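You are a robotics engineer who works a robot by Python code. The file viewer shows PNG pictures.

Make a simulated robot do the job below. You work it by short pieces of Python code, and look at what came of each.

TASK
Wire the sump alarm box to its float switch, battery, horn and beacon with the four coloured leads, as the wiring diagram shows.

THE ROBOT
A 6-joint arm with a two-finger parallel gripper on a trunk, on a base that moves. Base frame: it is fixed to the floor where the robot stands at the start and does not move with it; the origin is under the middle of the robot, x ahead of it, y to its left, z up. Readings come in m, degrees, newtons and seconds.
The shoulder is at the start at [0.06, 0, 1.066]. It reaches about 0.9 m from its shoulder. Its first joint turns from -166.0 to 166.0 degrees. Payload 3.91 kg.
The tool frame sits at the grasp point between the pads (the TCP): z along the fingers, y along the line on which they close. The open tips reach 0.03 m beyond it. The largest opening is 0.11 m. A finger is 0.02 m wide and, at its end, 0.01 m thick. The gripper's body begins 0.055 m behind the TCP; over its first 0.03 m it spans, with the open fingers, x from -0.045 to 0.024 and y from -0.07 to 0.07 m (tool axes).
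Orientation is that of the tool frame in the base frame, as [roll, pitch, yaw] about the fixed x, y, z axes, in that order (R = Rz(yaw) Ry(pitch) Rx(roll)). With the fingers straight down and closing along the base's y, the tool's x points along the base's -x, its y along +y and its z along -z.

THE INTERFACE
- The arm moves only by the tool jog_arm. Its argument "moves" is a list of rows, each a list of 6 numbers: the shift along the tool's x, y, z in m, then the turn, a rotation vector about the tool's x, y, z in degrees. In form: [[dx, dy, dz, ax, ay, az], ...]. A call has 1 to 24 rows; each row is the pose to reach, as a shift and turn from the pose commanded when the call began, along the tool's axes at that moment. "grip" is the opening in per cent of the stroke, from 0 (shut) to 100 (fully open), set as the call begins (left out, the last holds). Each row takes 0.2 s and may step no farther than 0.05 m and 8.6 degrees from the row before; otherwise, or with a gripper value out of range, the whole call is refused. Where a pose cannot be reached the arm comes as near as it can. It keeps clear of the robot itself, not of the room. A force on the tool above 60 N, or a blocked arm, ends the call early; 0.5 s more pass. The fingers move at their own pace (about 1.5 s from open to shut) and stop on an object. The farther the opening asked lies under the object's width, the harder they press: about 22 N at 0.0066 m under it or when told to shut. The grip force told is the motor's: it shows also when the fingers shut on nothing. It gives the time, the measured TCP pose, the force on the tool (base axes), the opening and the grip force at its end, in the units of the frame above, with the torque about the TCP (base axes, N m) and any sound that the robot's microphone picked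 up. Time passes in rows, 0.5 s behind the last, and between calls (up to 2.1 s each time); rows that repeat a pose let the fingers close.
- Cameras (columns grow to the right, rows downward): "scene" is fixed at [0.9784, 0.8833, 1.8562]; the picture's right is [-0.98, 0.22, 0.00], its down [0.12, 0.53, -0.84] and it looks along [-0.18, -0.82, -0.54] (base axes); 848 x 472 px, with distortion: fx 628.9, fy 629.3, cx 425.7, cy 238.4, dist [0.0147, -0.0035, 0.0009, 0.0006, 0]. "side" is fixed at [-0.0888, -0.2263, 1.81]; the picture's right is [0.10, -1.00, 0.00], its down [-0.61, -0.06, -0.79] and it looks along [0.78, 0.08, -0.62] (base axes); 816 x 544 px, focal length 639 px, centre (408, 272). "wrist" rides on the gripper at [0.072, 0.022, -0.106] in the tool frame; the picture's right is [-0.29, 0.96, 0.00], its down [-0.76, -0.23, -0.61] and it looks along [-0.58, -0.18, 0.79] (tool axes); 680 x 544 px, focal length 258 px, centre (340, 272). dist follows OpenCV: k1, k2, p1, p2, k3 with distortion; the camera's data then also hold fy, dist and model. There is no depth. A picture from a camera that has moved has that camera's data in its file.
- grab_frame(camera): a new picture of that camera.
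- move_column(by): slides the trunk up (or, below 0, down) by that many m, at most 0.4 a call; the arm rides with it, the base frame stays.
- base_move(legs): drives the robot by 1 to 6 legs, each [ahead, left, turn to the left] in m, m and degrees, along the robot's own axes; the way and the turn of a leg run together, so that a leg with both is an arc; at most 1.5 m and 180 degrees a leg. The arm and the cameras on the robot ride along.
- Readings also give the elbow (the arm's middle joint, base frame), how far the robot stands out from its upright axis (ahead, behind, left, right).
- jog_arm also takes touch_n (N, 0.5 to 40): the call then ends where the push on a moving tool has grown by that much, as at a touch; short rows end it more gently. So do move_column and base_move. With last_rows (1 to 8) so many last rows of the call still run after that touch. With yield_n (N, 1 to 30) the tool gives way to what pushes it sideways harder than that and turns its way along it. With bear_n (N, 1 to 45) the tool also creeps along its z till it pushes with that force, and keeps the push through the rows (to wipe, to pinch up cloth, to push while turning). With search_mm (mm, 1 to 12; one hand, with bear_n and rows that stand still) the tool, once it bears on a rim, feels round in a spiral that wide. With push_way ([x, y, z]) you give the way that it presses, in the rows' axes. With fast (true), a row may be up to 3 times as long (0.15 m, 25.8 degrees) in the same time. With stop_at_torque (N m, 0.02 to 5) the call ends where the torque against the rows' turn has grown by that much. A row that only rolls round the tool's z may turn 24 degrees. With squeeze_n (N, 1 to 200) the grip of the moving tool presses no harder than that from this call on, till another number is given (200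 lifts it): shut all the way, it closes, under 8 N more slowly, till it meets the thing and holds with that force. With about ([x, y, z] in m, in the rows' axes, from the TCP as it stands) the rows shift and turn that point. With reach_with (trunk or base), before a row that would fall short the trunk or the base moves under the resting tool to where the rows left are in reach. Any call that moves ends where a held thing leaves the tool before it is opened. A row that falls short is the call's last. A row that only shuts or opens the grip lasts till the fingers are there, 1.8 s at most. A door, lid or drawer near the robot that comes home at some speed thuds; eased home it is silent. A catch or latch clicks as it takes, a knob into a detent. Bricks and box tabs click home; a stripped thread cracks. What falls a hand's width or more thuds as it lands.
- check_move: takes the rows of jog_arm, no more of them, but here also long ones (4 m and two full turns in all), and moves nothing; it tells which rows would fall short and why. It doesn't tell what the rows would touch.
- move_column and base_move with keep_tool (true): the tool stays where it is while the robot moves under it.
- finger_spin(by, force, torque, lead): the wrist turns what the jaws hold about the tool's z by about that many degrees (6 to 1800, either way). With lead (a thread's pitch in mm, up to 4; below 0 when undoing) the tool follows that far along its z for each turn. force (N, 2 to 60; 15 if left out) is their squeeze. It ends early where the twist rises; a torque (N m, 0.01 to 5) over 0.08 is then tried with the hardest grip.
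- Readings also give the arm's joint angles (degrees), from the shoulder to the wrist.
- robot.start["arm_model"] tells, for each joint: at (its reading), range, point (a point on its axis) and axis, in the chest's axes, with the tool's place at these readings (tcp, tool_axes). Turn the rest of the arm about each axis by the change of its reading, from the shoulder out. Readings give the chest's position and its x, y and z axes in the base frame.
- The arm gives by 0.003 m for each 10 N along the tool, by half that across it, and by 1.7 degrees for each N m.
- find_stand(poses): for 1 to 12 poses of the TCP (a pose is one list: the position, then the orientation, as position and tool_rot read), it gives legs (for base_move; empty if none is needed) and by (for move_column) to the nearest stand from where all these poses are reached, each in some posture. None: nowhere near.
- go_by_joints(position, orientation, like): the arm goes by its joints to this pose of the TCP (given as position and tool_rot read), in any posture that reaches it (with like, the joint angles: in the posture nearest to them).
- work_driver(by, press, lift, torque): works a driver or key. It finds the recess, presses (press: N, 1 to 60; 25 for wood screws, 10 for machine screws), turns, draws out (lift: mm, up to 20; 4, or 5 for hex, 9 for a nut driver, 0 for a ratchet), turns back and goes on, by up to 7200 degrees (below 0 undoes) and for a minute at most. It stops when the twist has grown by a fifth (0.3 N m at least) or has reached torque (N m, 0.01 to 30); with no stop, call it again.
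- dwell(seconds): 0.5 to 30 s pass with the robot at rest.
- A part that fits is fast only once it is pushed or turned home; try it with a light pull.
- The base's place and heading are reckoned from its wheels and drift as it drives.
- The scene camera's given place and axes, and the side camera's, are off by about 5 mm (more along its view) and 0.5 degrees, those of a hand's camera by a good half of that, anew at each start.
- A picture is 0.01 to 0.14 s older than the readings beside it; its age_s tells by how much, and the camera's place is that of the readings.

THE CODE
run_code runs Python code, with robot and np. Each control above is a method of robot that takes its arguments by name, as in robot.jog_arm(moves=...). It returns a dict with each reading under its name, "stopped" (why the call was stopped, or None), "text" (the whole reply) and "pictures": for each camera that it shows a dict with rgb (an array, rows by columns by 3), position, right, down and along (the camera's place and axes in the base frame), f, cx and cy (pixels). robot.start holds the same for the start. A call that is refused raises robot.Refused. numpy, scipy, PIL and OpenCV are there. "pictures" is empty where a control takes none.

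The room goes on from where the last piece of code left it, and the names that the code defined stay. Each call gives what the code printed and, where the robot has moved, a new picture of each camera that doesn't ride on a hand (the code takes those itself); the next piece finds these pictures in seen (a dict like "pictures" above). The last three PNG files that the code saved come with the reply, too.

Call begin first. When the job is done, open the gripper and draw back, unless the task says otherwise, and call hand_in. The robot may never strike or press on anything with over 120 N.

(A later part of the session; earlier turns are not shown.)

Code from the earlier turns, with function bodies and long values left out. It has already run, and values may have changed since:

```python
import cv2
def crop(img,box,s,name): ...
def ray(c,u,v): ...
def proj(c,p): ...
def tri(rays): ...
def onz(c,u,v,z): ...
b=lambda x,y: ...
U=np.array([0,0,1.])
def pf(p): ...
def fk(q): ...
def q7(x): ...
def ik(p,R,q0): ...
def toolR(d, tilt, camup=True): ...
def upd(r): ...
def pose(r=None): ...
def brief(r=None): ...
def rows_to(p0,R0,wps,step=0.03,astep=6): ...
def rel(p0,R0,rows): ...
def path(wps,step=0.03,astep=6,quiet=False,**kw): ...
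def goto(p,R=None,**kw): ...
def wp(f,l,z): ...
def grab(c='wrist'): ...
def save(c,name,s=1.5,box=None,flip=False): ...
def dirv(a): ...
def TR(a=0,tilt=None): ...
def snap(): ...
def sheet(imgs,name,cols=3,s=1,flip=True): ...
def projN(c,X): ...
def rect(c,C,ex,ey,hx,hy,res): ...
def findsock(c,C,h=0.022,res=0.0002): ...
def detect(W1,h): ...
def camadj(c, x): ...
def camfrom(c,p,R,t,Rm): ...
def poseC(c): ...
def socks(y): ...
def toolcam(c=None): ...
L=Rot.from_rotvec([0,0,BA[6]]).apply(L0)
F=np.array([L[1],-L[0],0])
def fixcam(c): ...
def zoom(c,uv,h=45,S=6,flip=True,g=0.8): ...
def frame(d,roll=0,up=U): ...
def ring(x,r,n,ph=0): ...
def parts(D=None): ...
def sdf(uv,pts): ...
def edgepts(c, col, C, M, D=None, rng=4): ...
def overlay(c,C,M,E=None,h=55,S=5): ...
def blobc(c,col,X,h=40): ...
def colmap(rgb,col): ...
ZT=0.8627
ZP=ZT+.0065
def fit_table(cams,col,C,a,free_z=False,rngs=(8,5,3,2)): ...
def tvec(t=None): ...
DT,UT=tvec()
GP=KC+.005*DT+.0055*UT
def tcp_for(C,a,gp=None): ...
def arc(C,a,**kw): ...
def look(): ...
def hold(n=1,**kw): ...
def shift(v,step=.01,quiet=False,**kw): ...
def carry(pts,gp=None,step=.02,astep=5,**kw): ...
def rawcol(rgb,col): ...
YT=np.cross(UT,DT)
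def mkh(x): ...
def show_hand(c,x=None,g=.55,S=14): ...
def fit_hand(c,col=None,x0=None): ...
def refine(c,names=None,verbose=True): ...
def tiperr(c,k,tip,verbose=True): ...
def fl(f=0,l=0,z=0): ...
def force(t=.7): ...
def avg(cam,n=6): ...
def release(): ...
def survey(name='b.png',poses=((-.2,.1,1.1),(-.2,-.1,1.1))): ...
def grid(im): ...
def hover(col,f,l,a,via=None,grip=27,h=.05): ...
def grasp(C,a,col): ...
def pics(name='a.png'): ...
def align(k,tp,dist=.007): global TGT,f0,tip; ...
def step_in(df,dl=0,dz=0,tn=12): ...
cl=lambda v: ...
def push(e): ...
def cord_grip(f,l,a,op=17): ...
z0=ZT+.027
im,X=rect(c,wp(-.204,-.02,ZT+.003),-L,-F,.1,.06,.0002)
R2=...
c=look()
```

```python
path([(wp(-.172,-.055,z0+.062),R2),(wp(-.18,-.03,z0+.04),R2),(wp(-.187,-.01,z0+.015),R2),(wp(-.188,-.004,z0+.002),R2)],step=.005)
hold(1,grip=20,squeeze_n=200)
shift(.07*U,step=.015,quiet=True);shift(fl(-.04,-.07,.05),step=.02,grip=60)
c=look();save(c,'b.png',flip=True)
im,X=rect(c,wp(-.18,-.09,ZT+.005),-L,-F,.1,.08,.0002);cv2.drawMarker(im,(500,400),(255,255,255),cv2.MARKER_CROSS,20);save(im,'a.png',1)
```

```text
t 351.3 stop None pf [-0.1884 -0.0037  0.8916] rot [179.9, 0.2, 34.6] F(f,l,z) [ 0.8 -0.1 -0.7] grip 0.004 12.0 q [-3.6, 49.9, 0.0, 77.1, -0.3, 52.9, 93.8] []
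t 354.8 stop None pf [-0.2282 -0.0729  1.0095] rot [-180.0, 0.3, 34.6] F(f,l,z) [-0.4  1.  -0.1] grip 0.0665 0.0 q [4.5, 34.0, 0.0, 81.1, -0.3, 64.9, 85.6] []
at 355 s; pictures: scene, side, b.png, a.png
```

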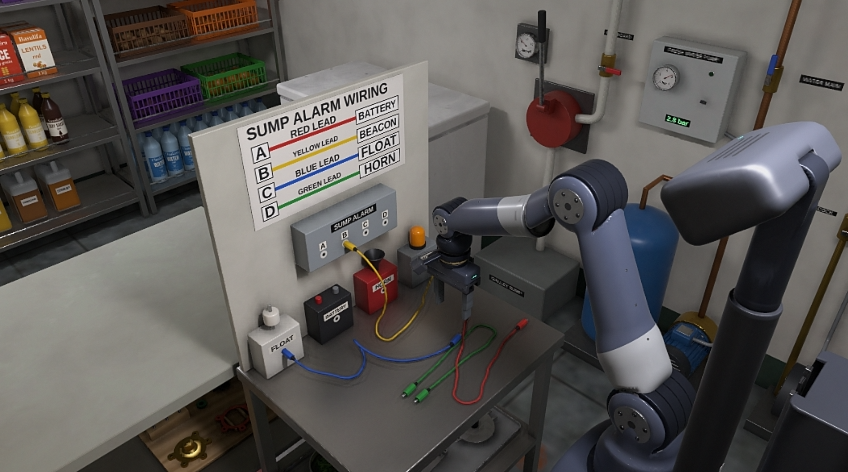

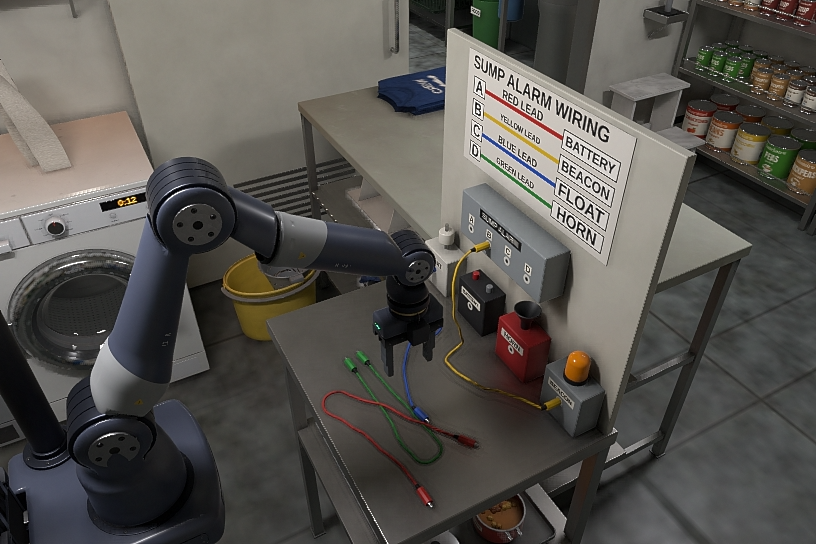

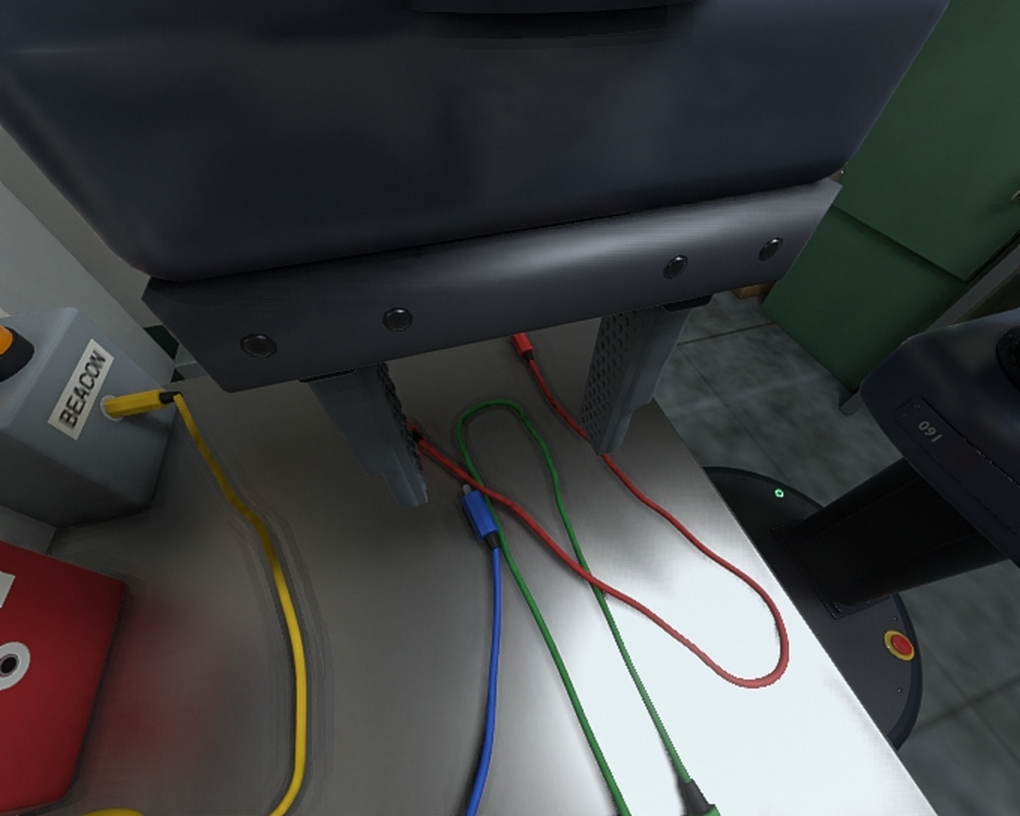

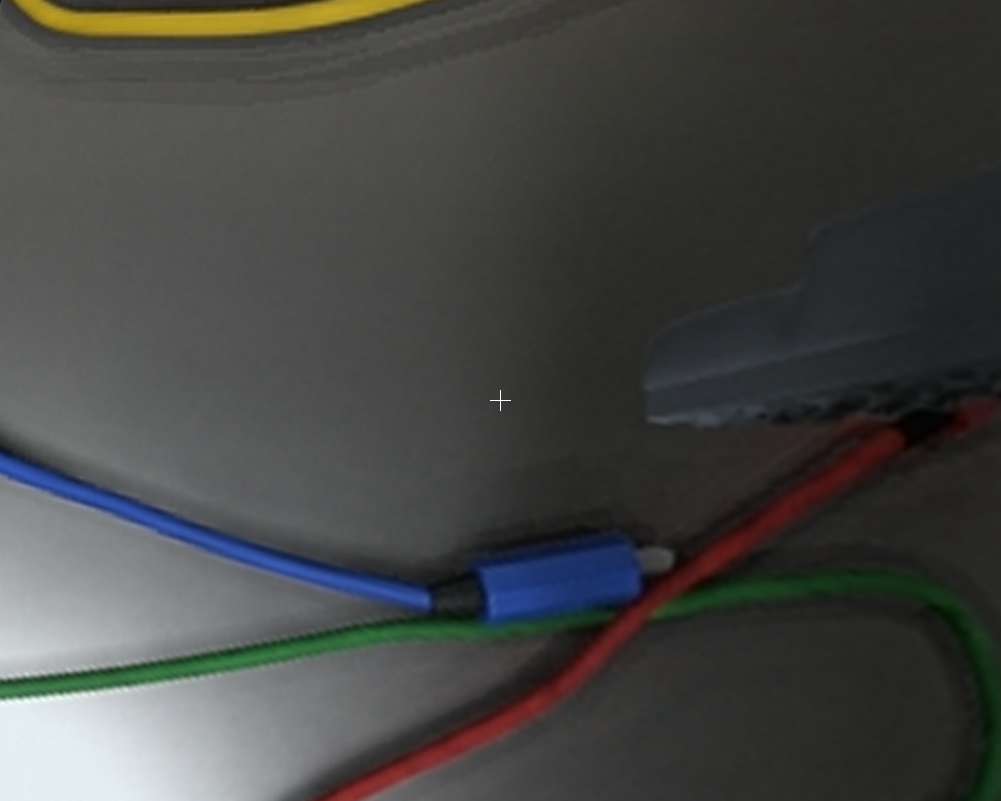

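```python
C,a=hover('b',-.2154,-.102,-79,grip=17)
```

```text
t 359.6 stop None pf [-0.2195 -0.0885  0.942 ] rot [180.0, 34.9, 45.5] F(f,l,z) [-0.3  0.3  0.7] grip 0.0189 0.0 q [-7.6, 42.6, 0.0, 88.5, -43.8, 55.5, 114.4] []
b plug [-0.2145 -0.0985  0.8692] ang -79.0 bias -0.05 rms 0.87 n 101
at 360 s; pictures: scene, side, a.png, b.png
```

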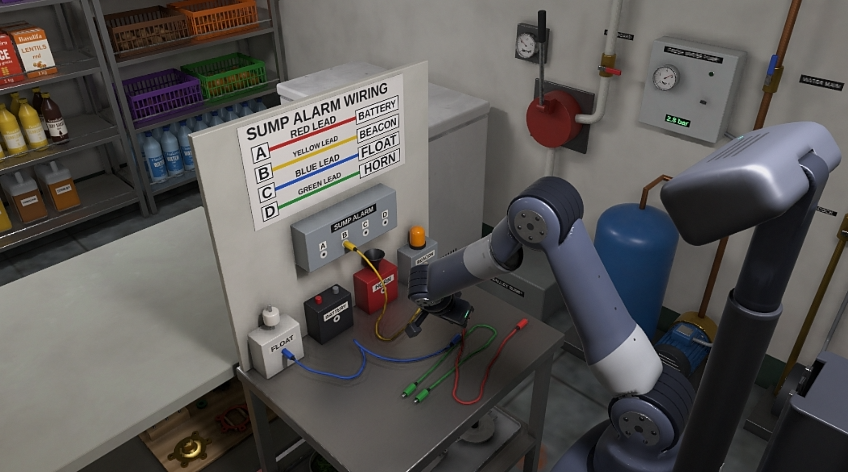

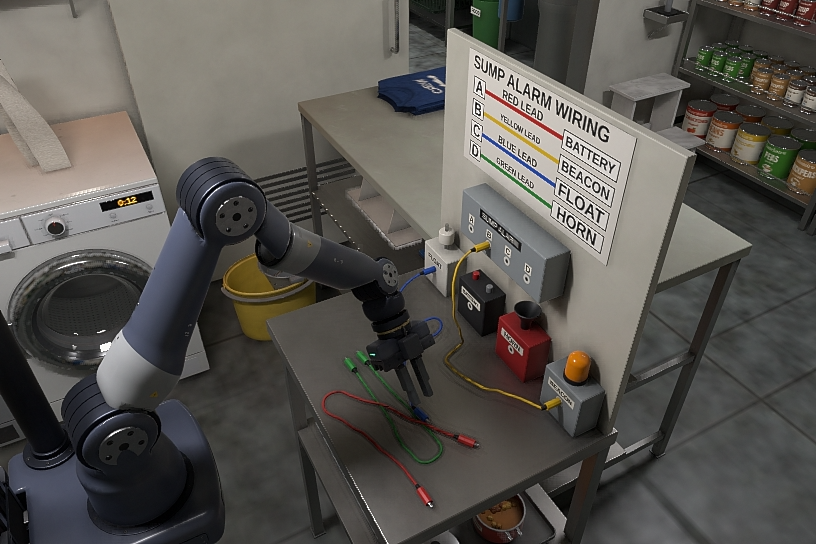

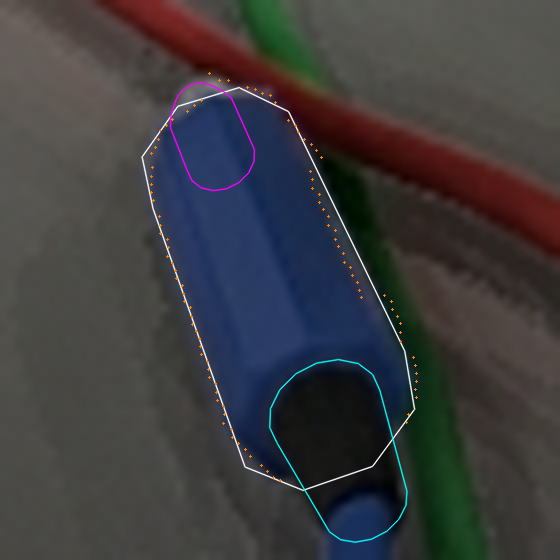

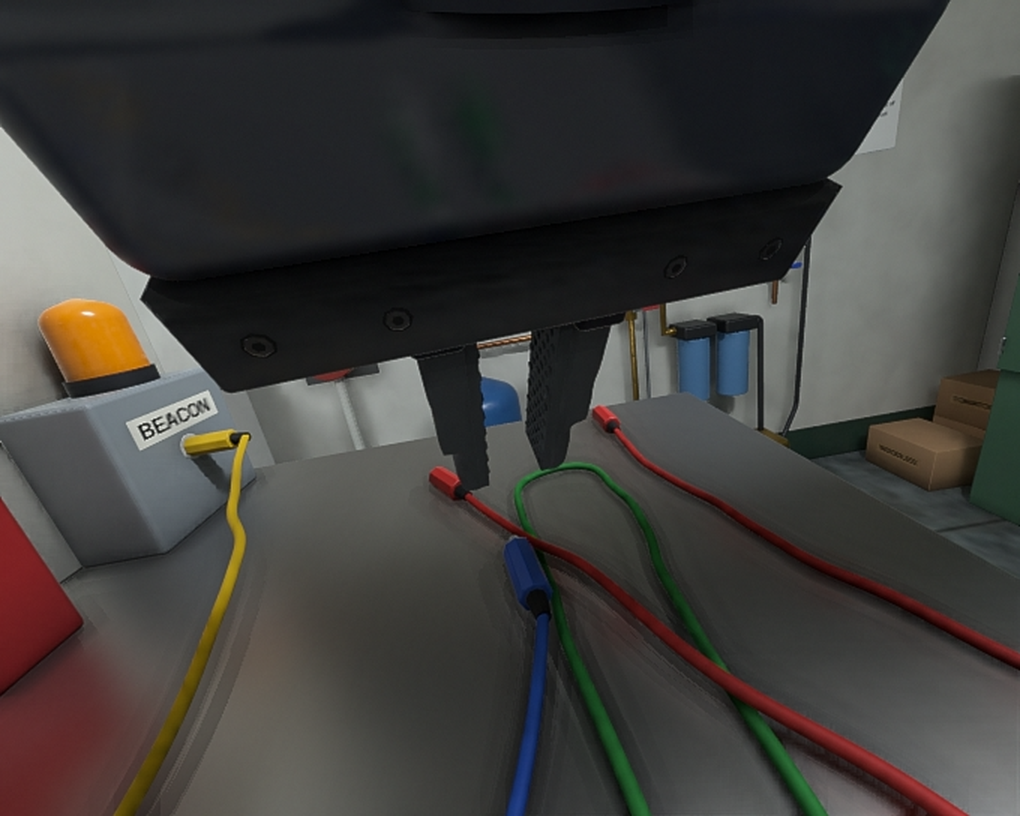

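```python
C=wp(-.2148,-.0995,ZP)
p,R=tcp_for(C,a)
goto(p+.016*U,R,step=.008,touch_n=4,quiet=True)
c=look();save(c,'a.png',5,(260,170,420,320),flip=True)
p2=p.copy();p2[2]=.8948
goto(p2,R,step=.001,touch_n=2)
c=look();save(c,'b.png',5,(260,170,420,320),flip=True)
```

```text
t 365.8 stop None pf [-0.2172 -0.0883  0.8942] rot [180.0, 35.3, 45.8] F(f,l,z) [-0.2  0.5  1.1] grip 0.0189 0.1 q [-7.8, 48.7, 0.0, 88.5, -47.5, 51.4, 120.0] []
at 366 s; pictures: scene, side, a.png, b.png
```

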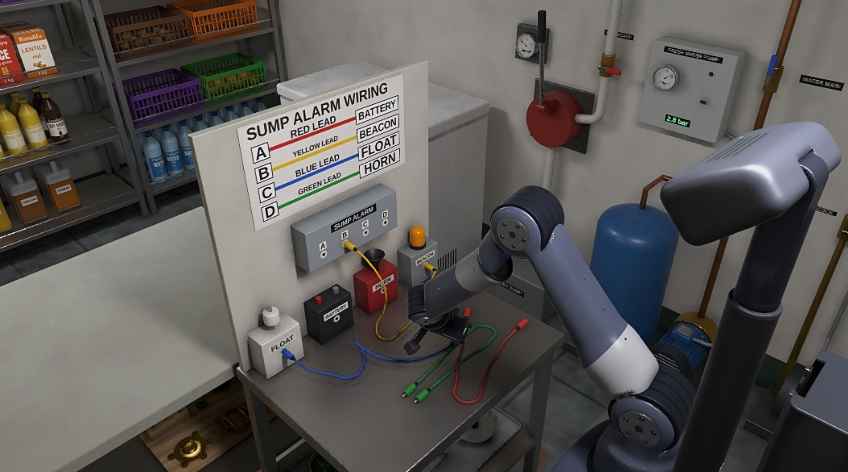

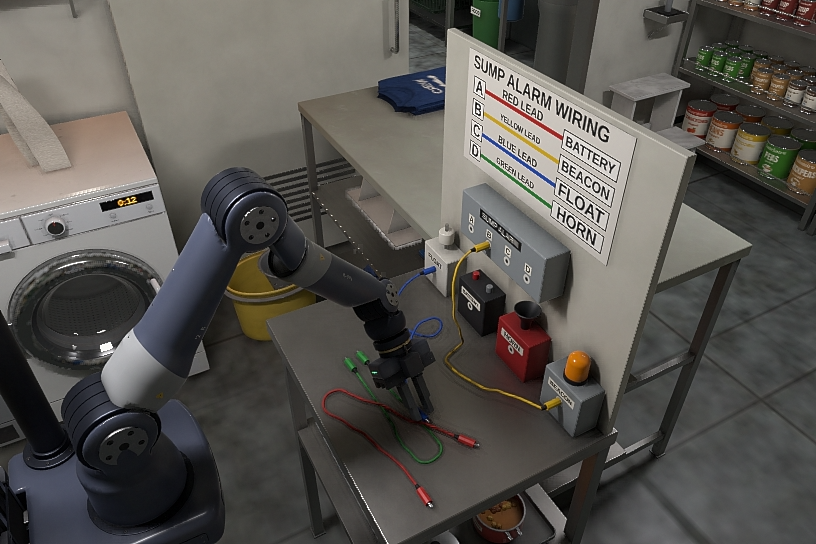

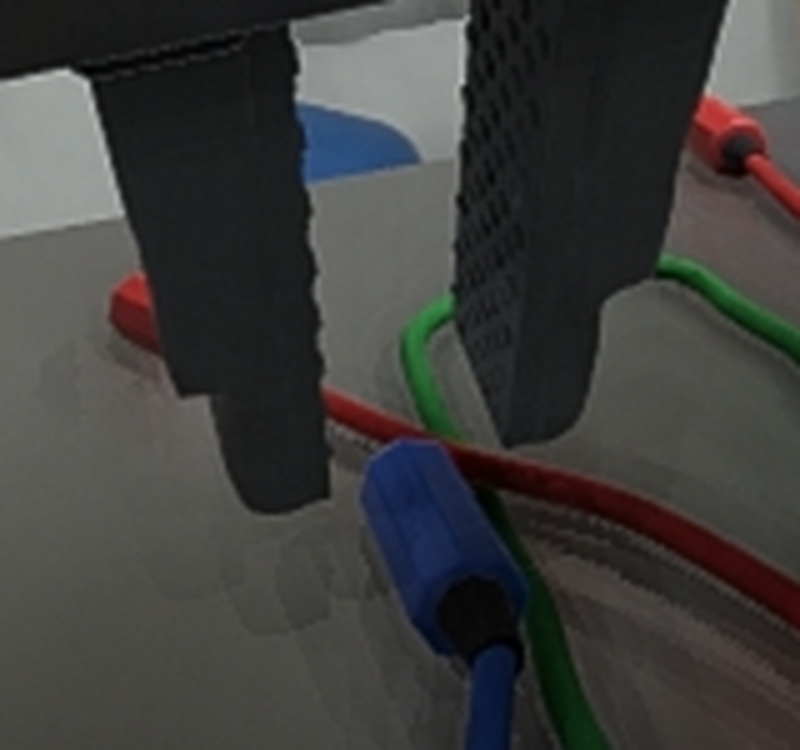

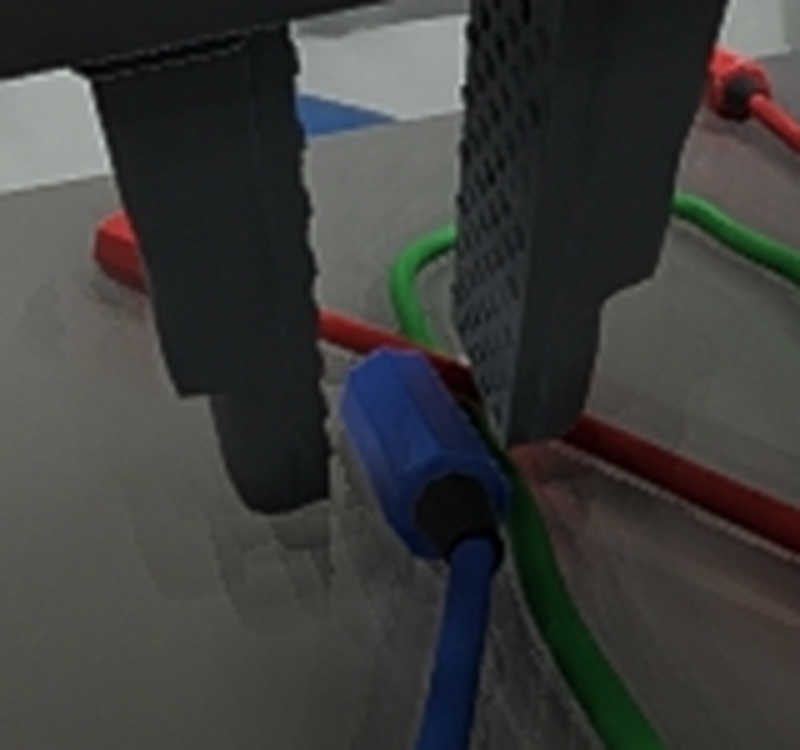

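```python
shift(.0006*U,quiet=True)
hold(1,grip=0,squeeze_n=10);hold(4);brief()
shift(fl(.032,.004,.0005),step=.004)
c=look();save(c,'b.png',5,(260,170,420,320),flip=True);save(c,'a.png',flip=True)
```

```text
t 368.5 stop None pf [-0.2165 -0.0873  0.8954] rot [-179.9, 35.3, 45.9] F(f,l,z) [ 0.5 -0.5  1.1] grip 0.0133 9.4 q [-7.9, 48.7, 0.0, 88.4, -47.4, 51.6, 119.9] []
t 370.8 stop None pf [-0.1853 -0.0845  0.8951] rot [-179.8, 35.2, 46.0] F(f,l,z) [0.7 0.1 0.3] grip 0.0133 9.0 q [-7.8, 51.9, 0.0, 81.2, -45.2, 54.4, 116.1] []
at 371 s; pictures: scene, side, b.png, a.png
```

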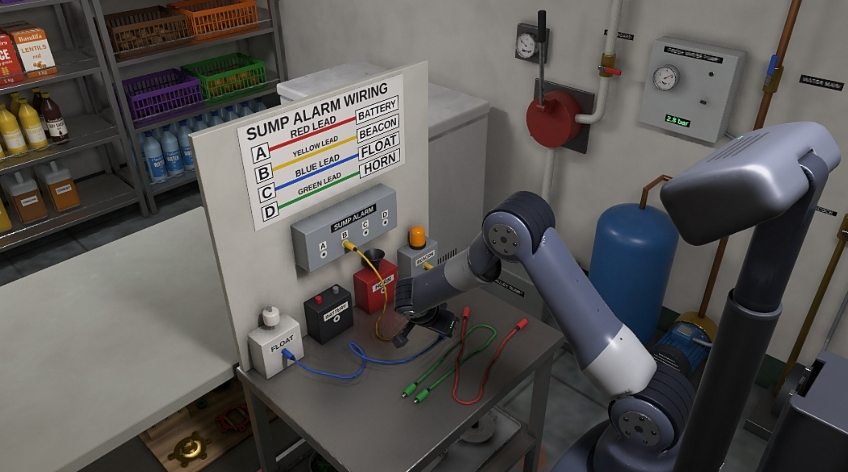

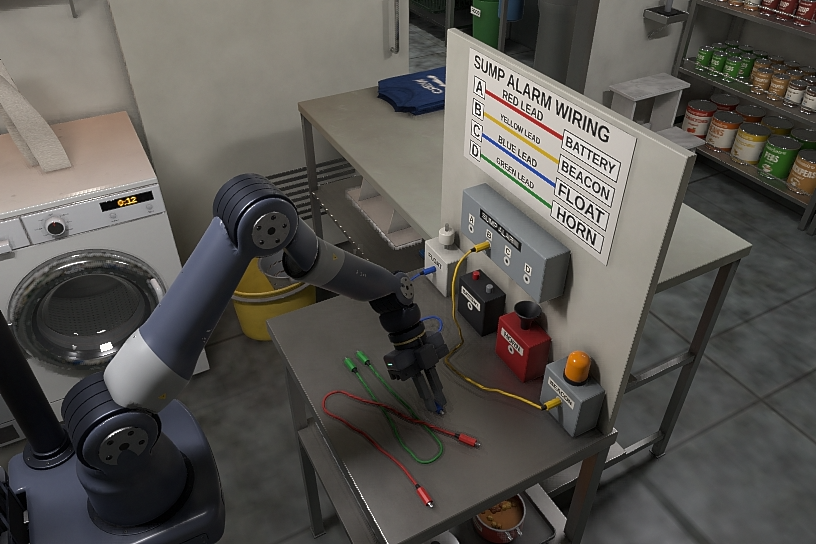

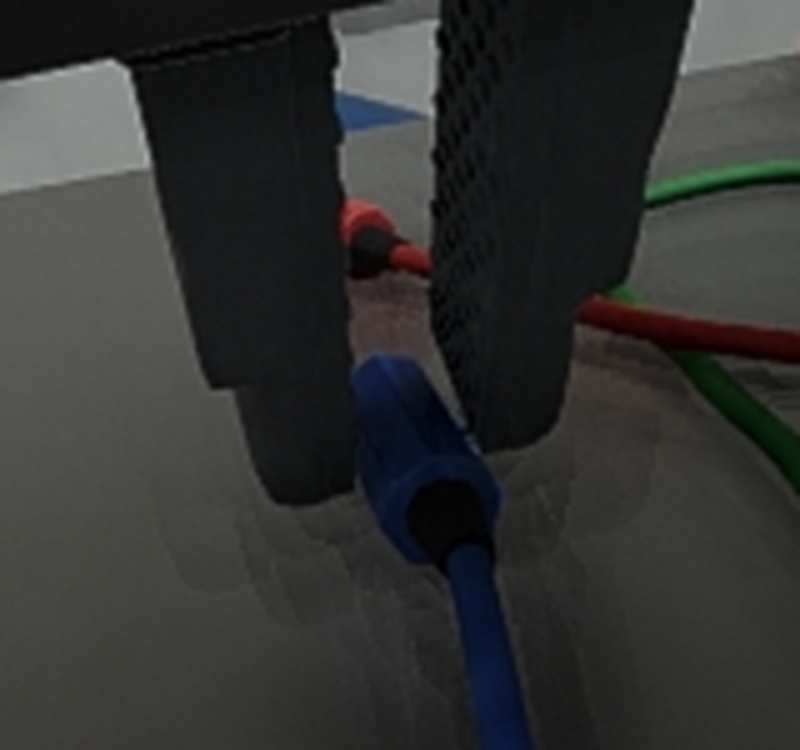

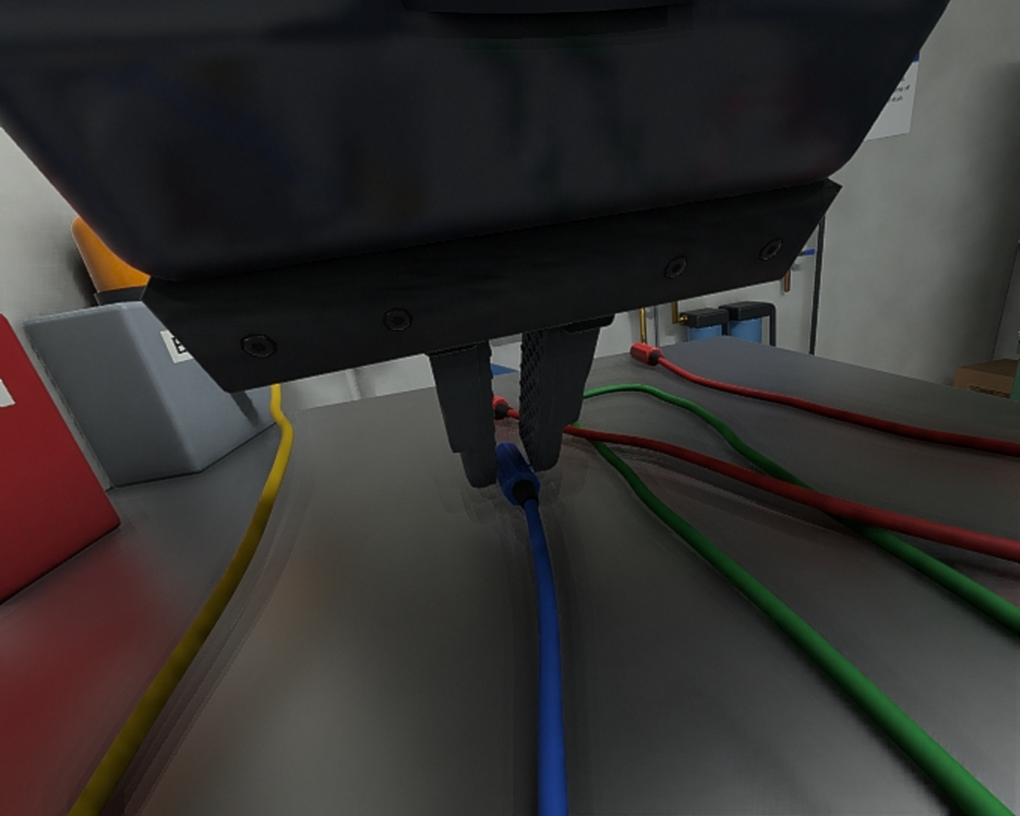

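```python
shift(-.0008*U,quiet=True)
hold(1,grip=16,squeeze_n=200)
shift(-.008*U,step=.0007,touch_n=2.5)
c0=look()
hold(1,grip=0);hold(3);brief()
shift(.03*U,touch_n=4)
c=look();xh,tp=fit_hand(c);sheet([zoom(c0,(338,237),40,7,g=.6),show_hand(c,xh,S=10)],'a.png',cols=2)
```

```text
t 374.8 stop stopped in row 10: the force on the tool changed by as much as was asked; the commanded pose now lies on the row's line, as far along as the tool got pf [-0.1849 -0.0839  0.8913] rot [-179.7, 35.2, 46.0] F(f,l,z) [-0.3  0.7 -1.4] grip 0.0173 0.0 q [-7.8, 52.5, 0.0, 81.1, -45.5, 54.0, 116.6] []
t 376.6 stop None pf [-0.1847 -0.0838  0.8915] rot [179.8, 35.3, 45.9] F(f,l,z) [-0.3 -0.1  0.1] grip 0.0127 22.5 q [-7.8, 52.4, 0.0, 81.2, -45.5, 53.8, 116.6] []
t 378.2 stop None pf [-0.1842 -0.083   0.9215] rot [179.8, 35.3, 45.9] F(f,l,z) [-0.2  0.8 -0.5] grip 0.0127 21.9 q [-7.9, 49.0, 0.0, 81.0, -43.7, 56.4, 113.6] []
in hand -1.357: ax,up,y mm [ 0.9 -1.   0. ] pitch,yaw,roll [-1.   0.3 -4.8] tip [24.4 -1.4  0.2]
in hand -1.336: ax,up,y mm [ 1.6 -0.8  0.2] pitch,yaw,roll [ 0.6  1.4 -5.1] tip [25.1 -0.6  0.8]
at 379 s; pictures: scene, side, a.png
```

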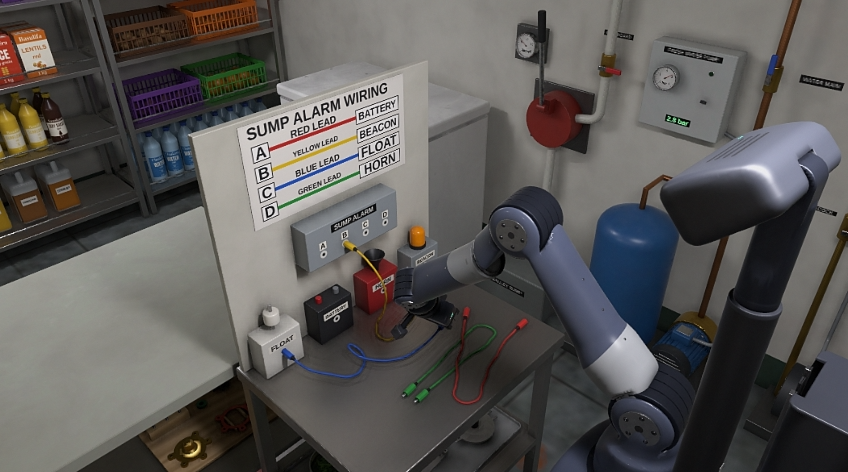

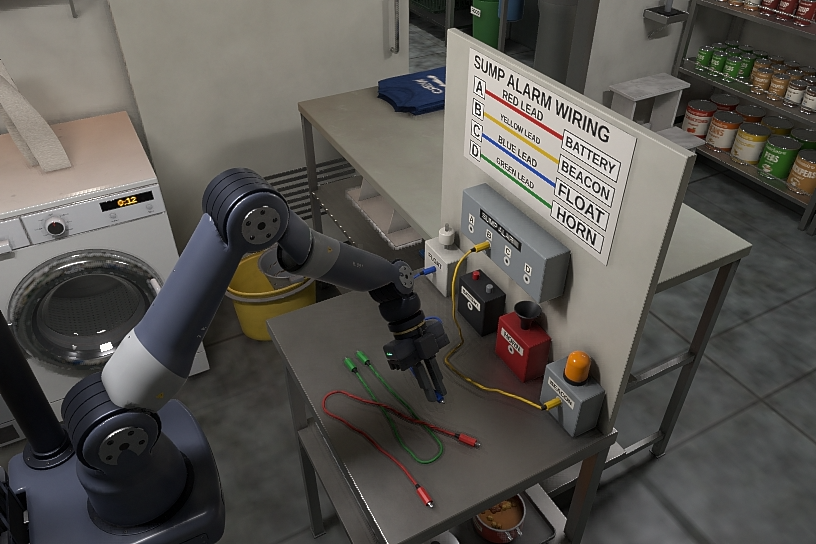

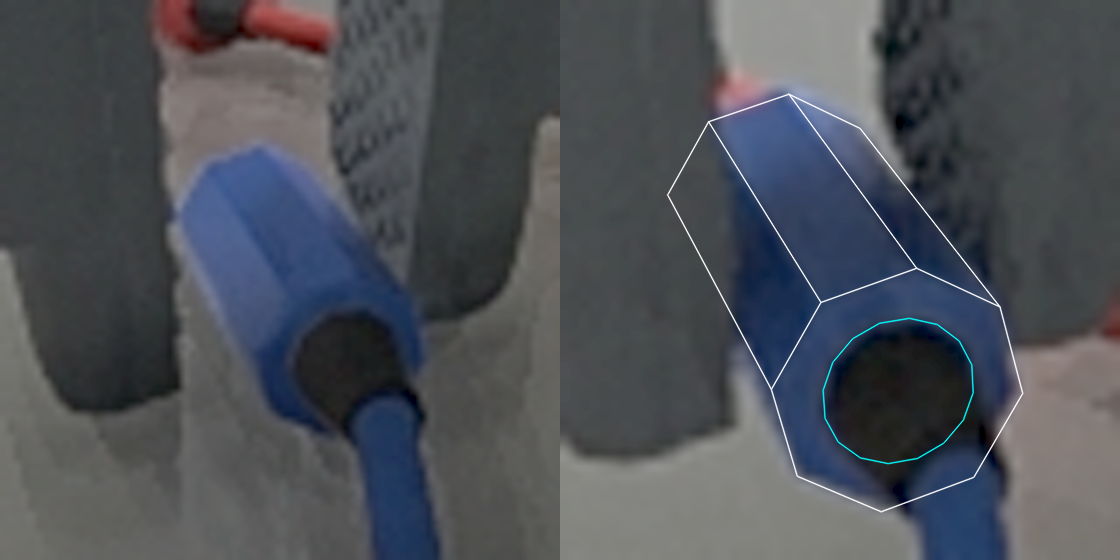

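```python
carry([(-.21,-.085,.12,-70),(-.21,-.06,.23,-25),(-.17,-.035,.245,0),(-.075,-.03,.242,0)],step=.012,astep=4)
pics()
c=look();xh,tp=fit_hand(c);save(c,'c.png',flip=True)
```

```text
t 386.7 stop None pf [-0.0882 -0.0309  1.1273] rot [179.9, 35.1, 124.4] F(f,l,z) [0.1 0.7 0.2] grip 0.0127 22.1 q [-0.4, 31.9, 0.0, 69.6, -0.3, 43.4, 0.7] []
in hand -1.159: ax,up,y mm [-1.3 -0.4  0. ] pitch,yaw,roll [-2.7 -1.4 37.8] tip [22.2 -1.5 -0.5]
in hand -1.157: ax,up,y mm [-0.8 -0.3  0.3] pitch,yaw,roll [-1.4  0.1 -6.3] tip [22.6 -0.8  0.4]
at 387 s; pictures: scene, side, a.png, c.png
```

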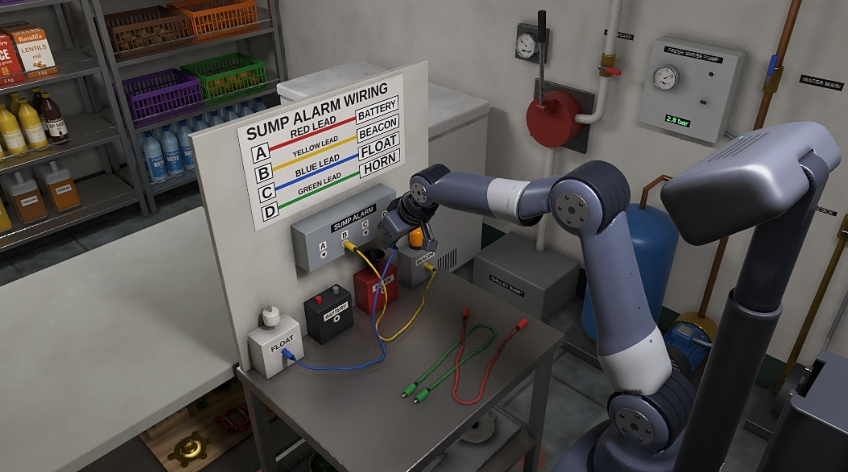

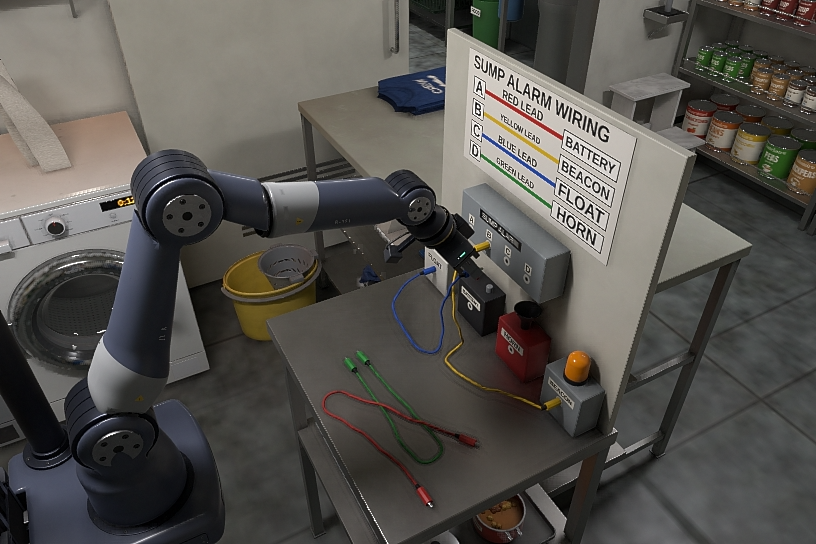

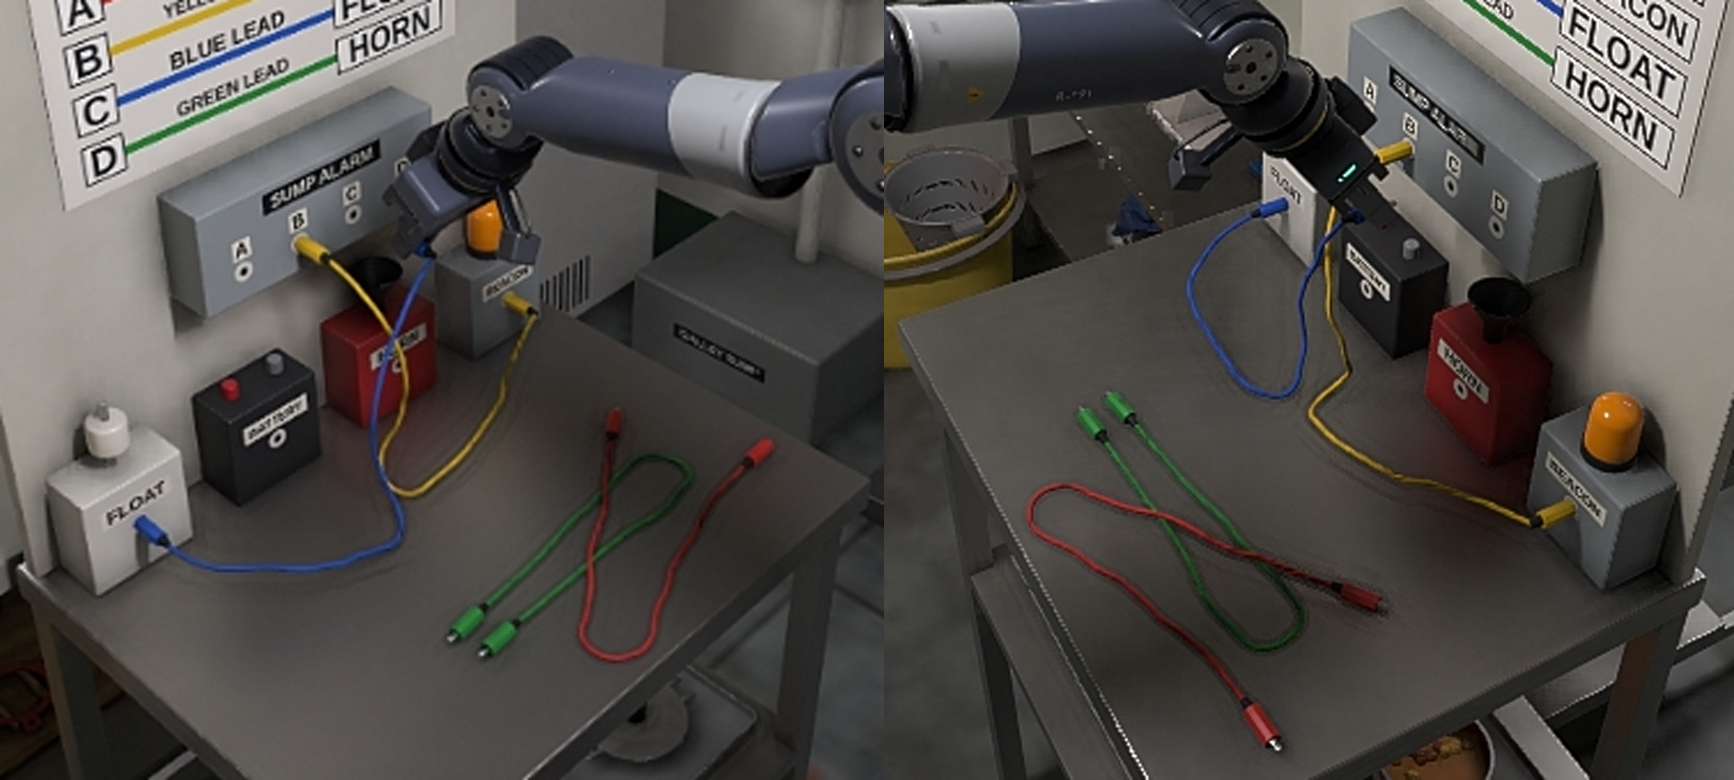

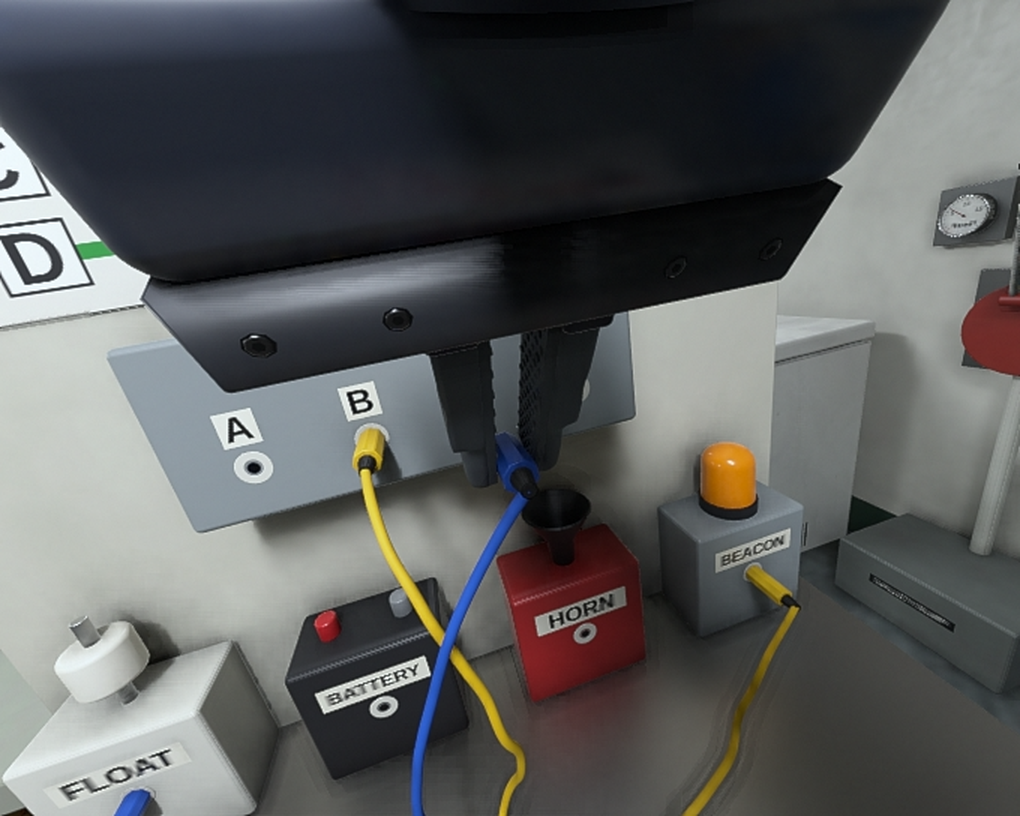

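```python
e=align('C',GP+.0232*DT+.0000*UT+.0003*YT)
ok=push(e);print(ok)
```

```text
refine ['A', 'D', 'batt', 'horn'] d(f,l,z) mm [ 0.4  0.6 -0.4] cost 1.6
tip - socket (f,l,z) mm [-17.5   0.7  -0.2] axis yaw -0.0 pitch 0.1
refine ['A', 'D', 'batt', 'horn'] d(f,l,z) mm [ 0.6 -0.2  0. ] cost 2.7
tip - socket (f,l,z) mm [-6.7 -0.1 -0. ] axis yaw -0.0 pitch 0.1
t 395.9 stop stopped in row 10: the force on the tool changed by as much as was asked; the commanded pose now lies on the row's line, as far along as the tool got pf [-0.0373 -0.031   1.1229] rot [179.9, 35.1, 124.4] F(f,l,z) [ 1.  -0.7 -0.5] grip 0.0127 22.4 q [-0.3, 40.2, 0.0, 56.9, -0.2, 47.8, 0.5] []
tip [-0.3 -1.3  0.1] F [ 1.1 -1.5  0.5] []
tip [ 0.9 -0.3  0.1] F [-1.1  1.6 -1.4] []
tip [ 2.2 -0.1  0. ] F [-2.6 -0.1  0.6] []
tip [ 3.5 -0.1 -0. ] F [-2.3 -0.6  0.7] []
tip [ 3.8 -0.1  0. ] F [-5.6  0.2 -0.2] []
tip [ 4.9 -0.1  0. ] F [-8.6  0.8 -0.8] []
tip [ 5.1 -0.1  0.1] F [-9.6  0.4  1. ] []
tip [ 7.7 -0.1  0. ] F [-7.9 -0.4  0. ] []
tip [ 9.4 -0.2 -0.1] F [-7.6  0.8 -1.7] ['heard: snap']
tip [ 9.5 -0.2 -0.1] F [-12.    0.2  -1. ] []
tip [ 9.4 -0.1 -0. ] F [-16.3  -1.1  -2.1] []
ease
tip [ 9.4 -0.2 -0.1] F [-7.9 -1.1 -0.9] []
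tip [ 9.5 -0.3 -0.1] F [-2.1  0.7 -0.4] []
tip [ 9.5 -0.1 -0. ] F [1.7 1.7 0.9] []
tip [ 9.6 -0.3 -0.1] F [ 3.7  0.3 -0.6] []
tip [ 9.4 -0.2 -0.1] F [3.7 0.6 0.1] []
True
at 420 s; pictures: scene, side, a.png
```

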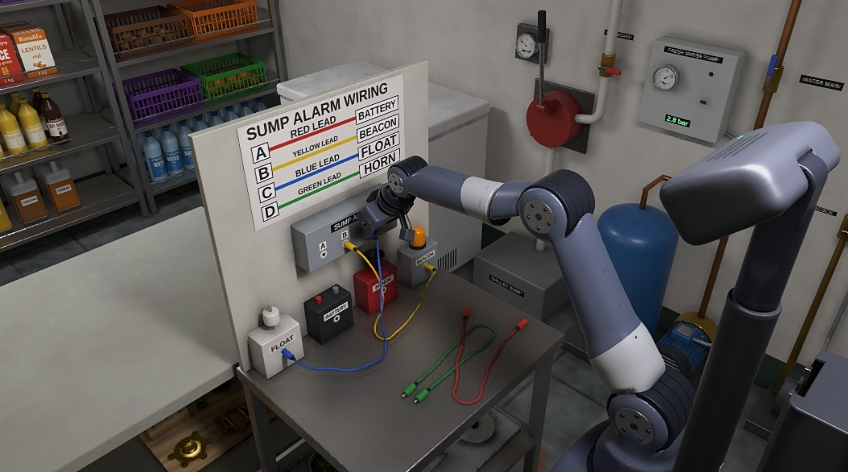

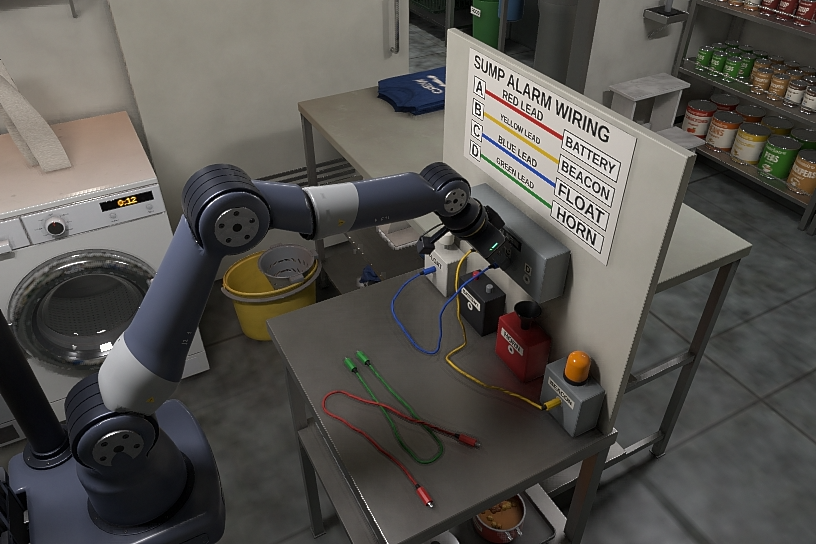

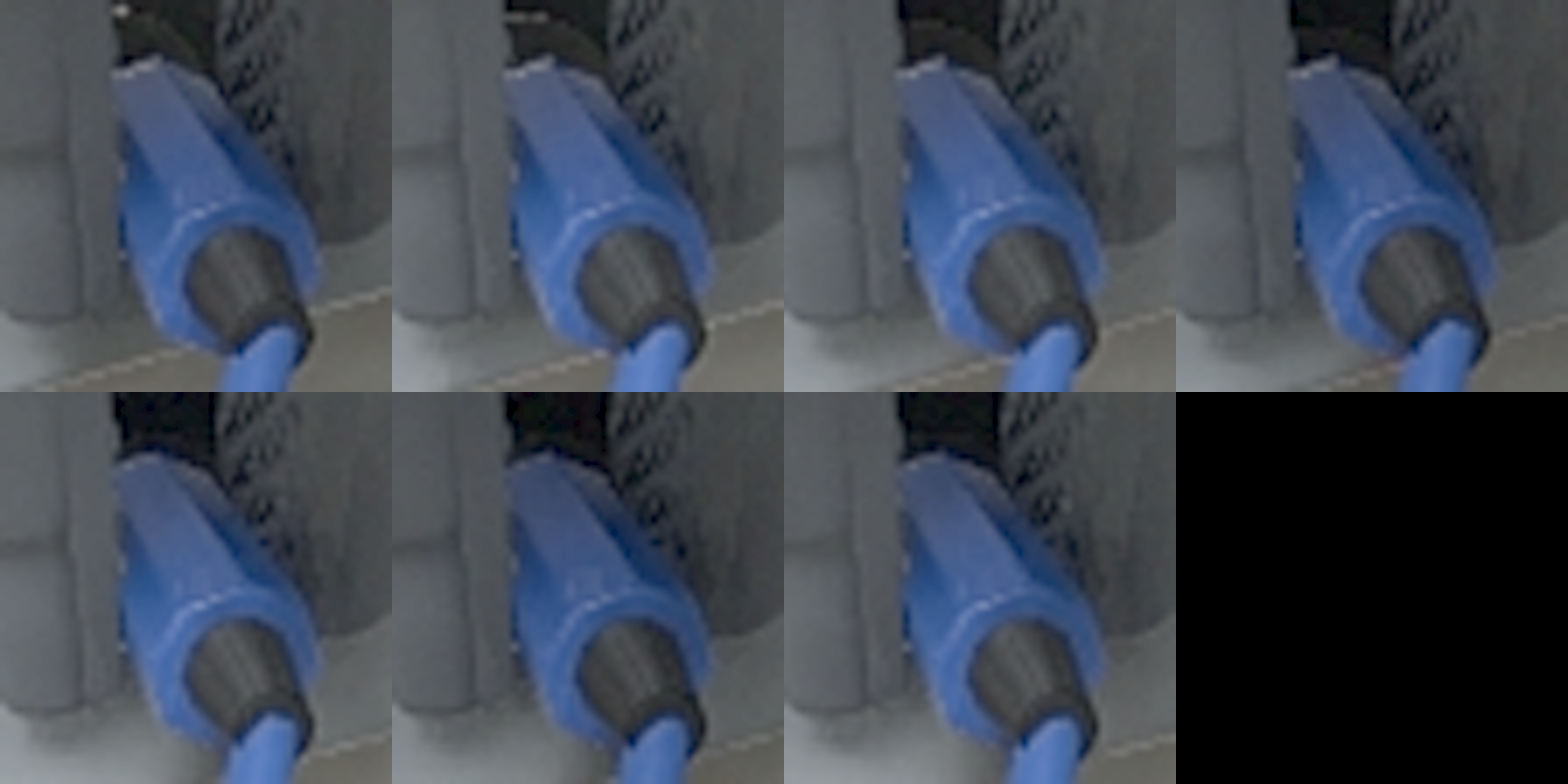

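```python
step_in(.001)
release()
c=look();save(c,'a.png',flip=True)
goto(wp(-.22,-.05,1.2),TR(0,15),quiet=True)
cs=survey(poses=((-.27,-.15,1.1),(-.28,.06,1.1)))
```

```text
tip [ 9.4 -0.1  0. ] F [-0.2 -0.6  0. ] []
t 425.9 stop None pf [-0.0653 -0.0302  1.2067] rot [179.8, 34.7, 124.5] F(f,l,z) [ 0.8 -0.2 -0.2] grip 0.0307 0.0 q [-0.4, 33.5, 0.0, 53.3, 0.0, 58.4, 0.4] []
at 434 s; pictures: scene, side, a.png, b.png
```

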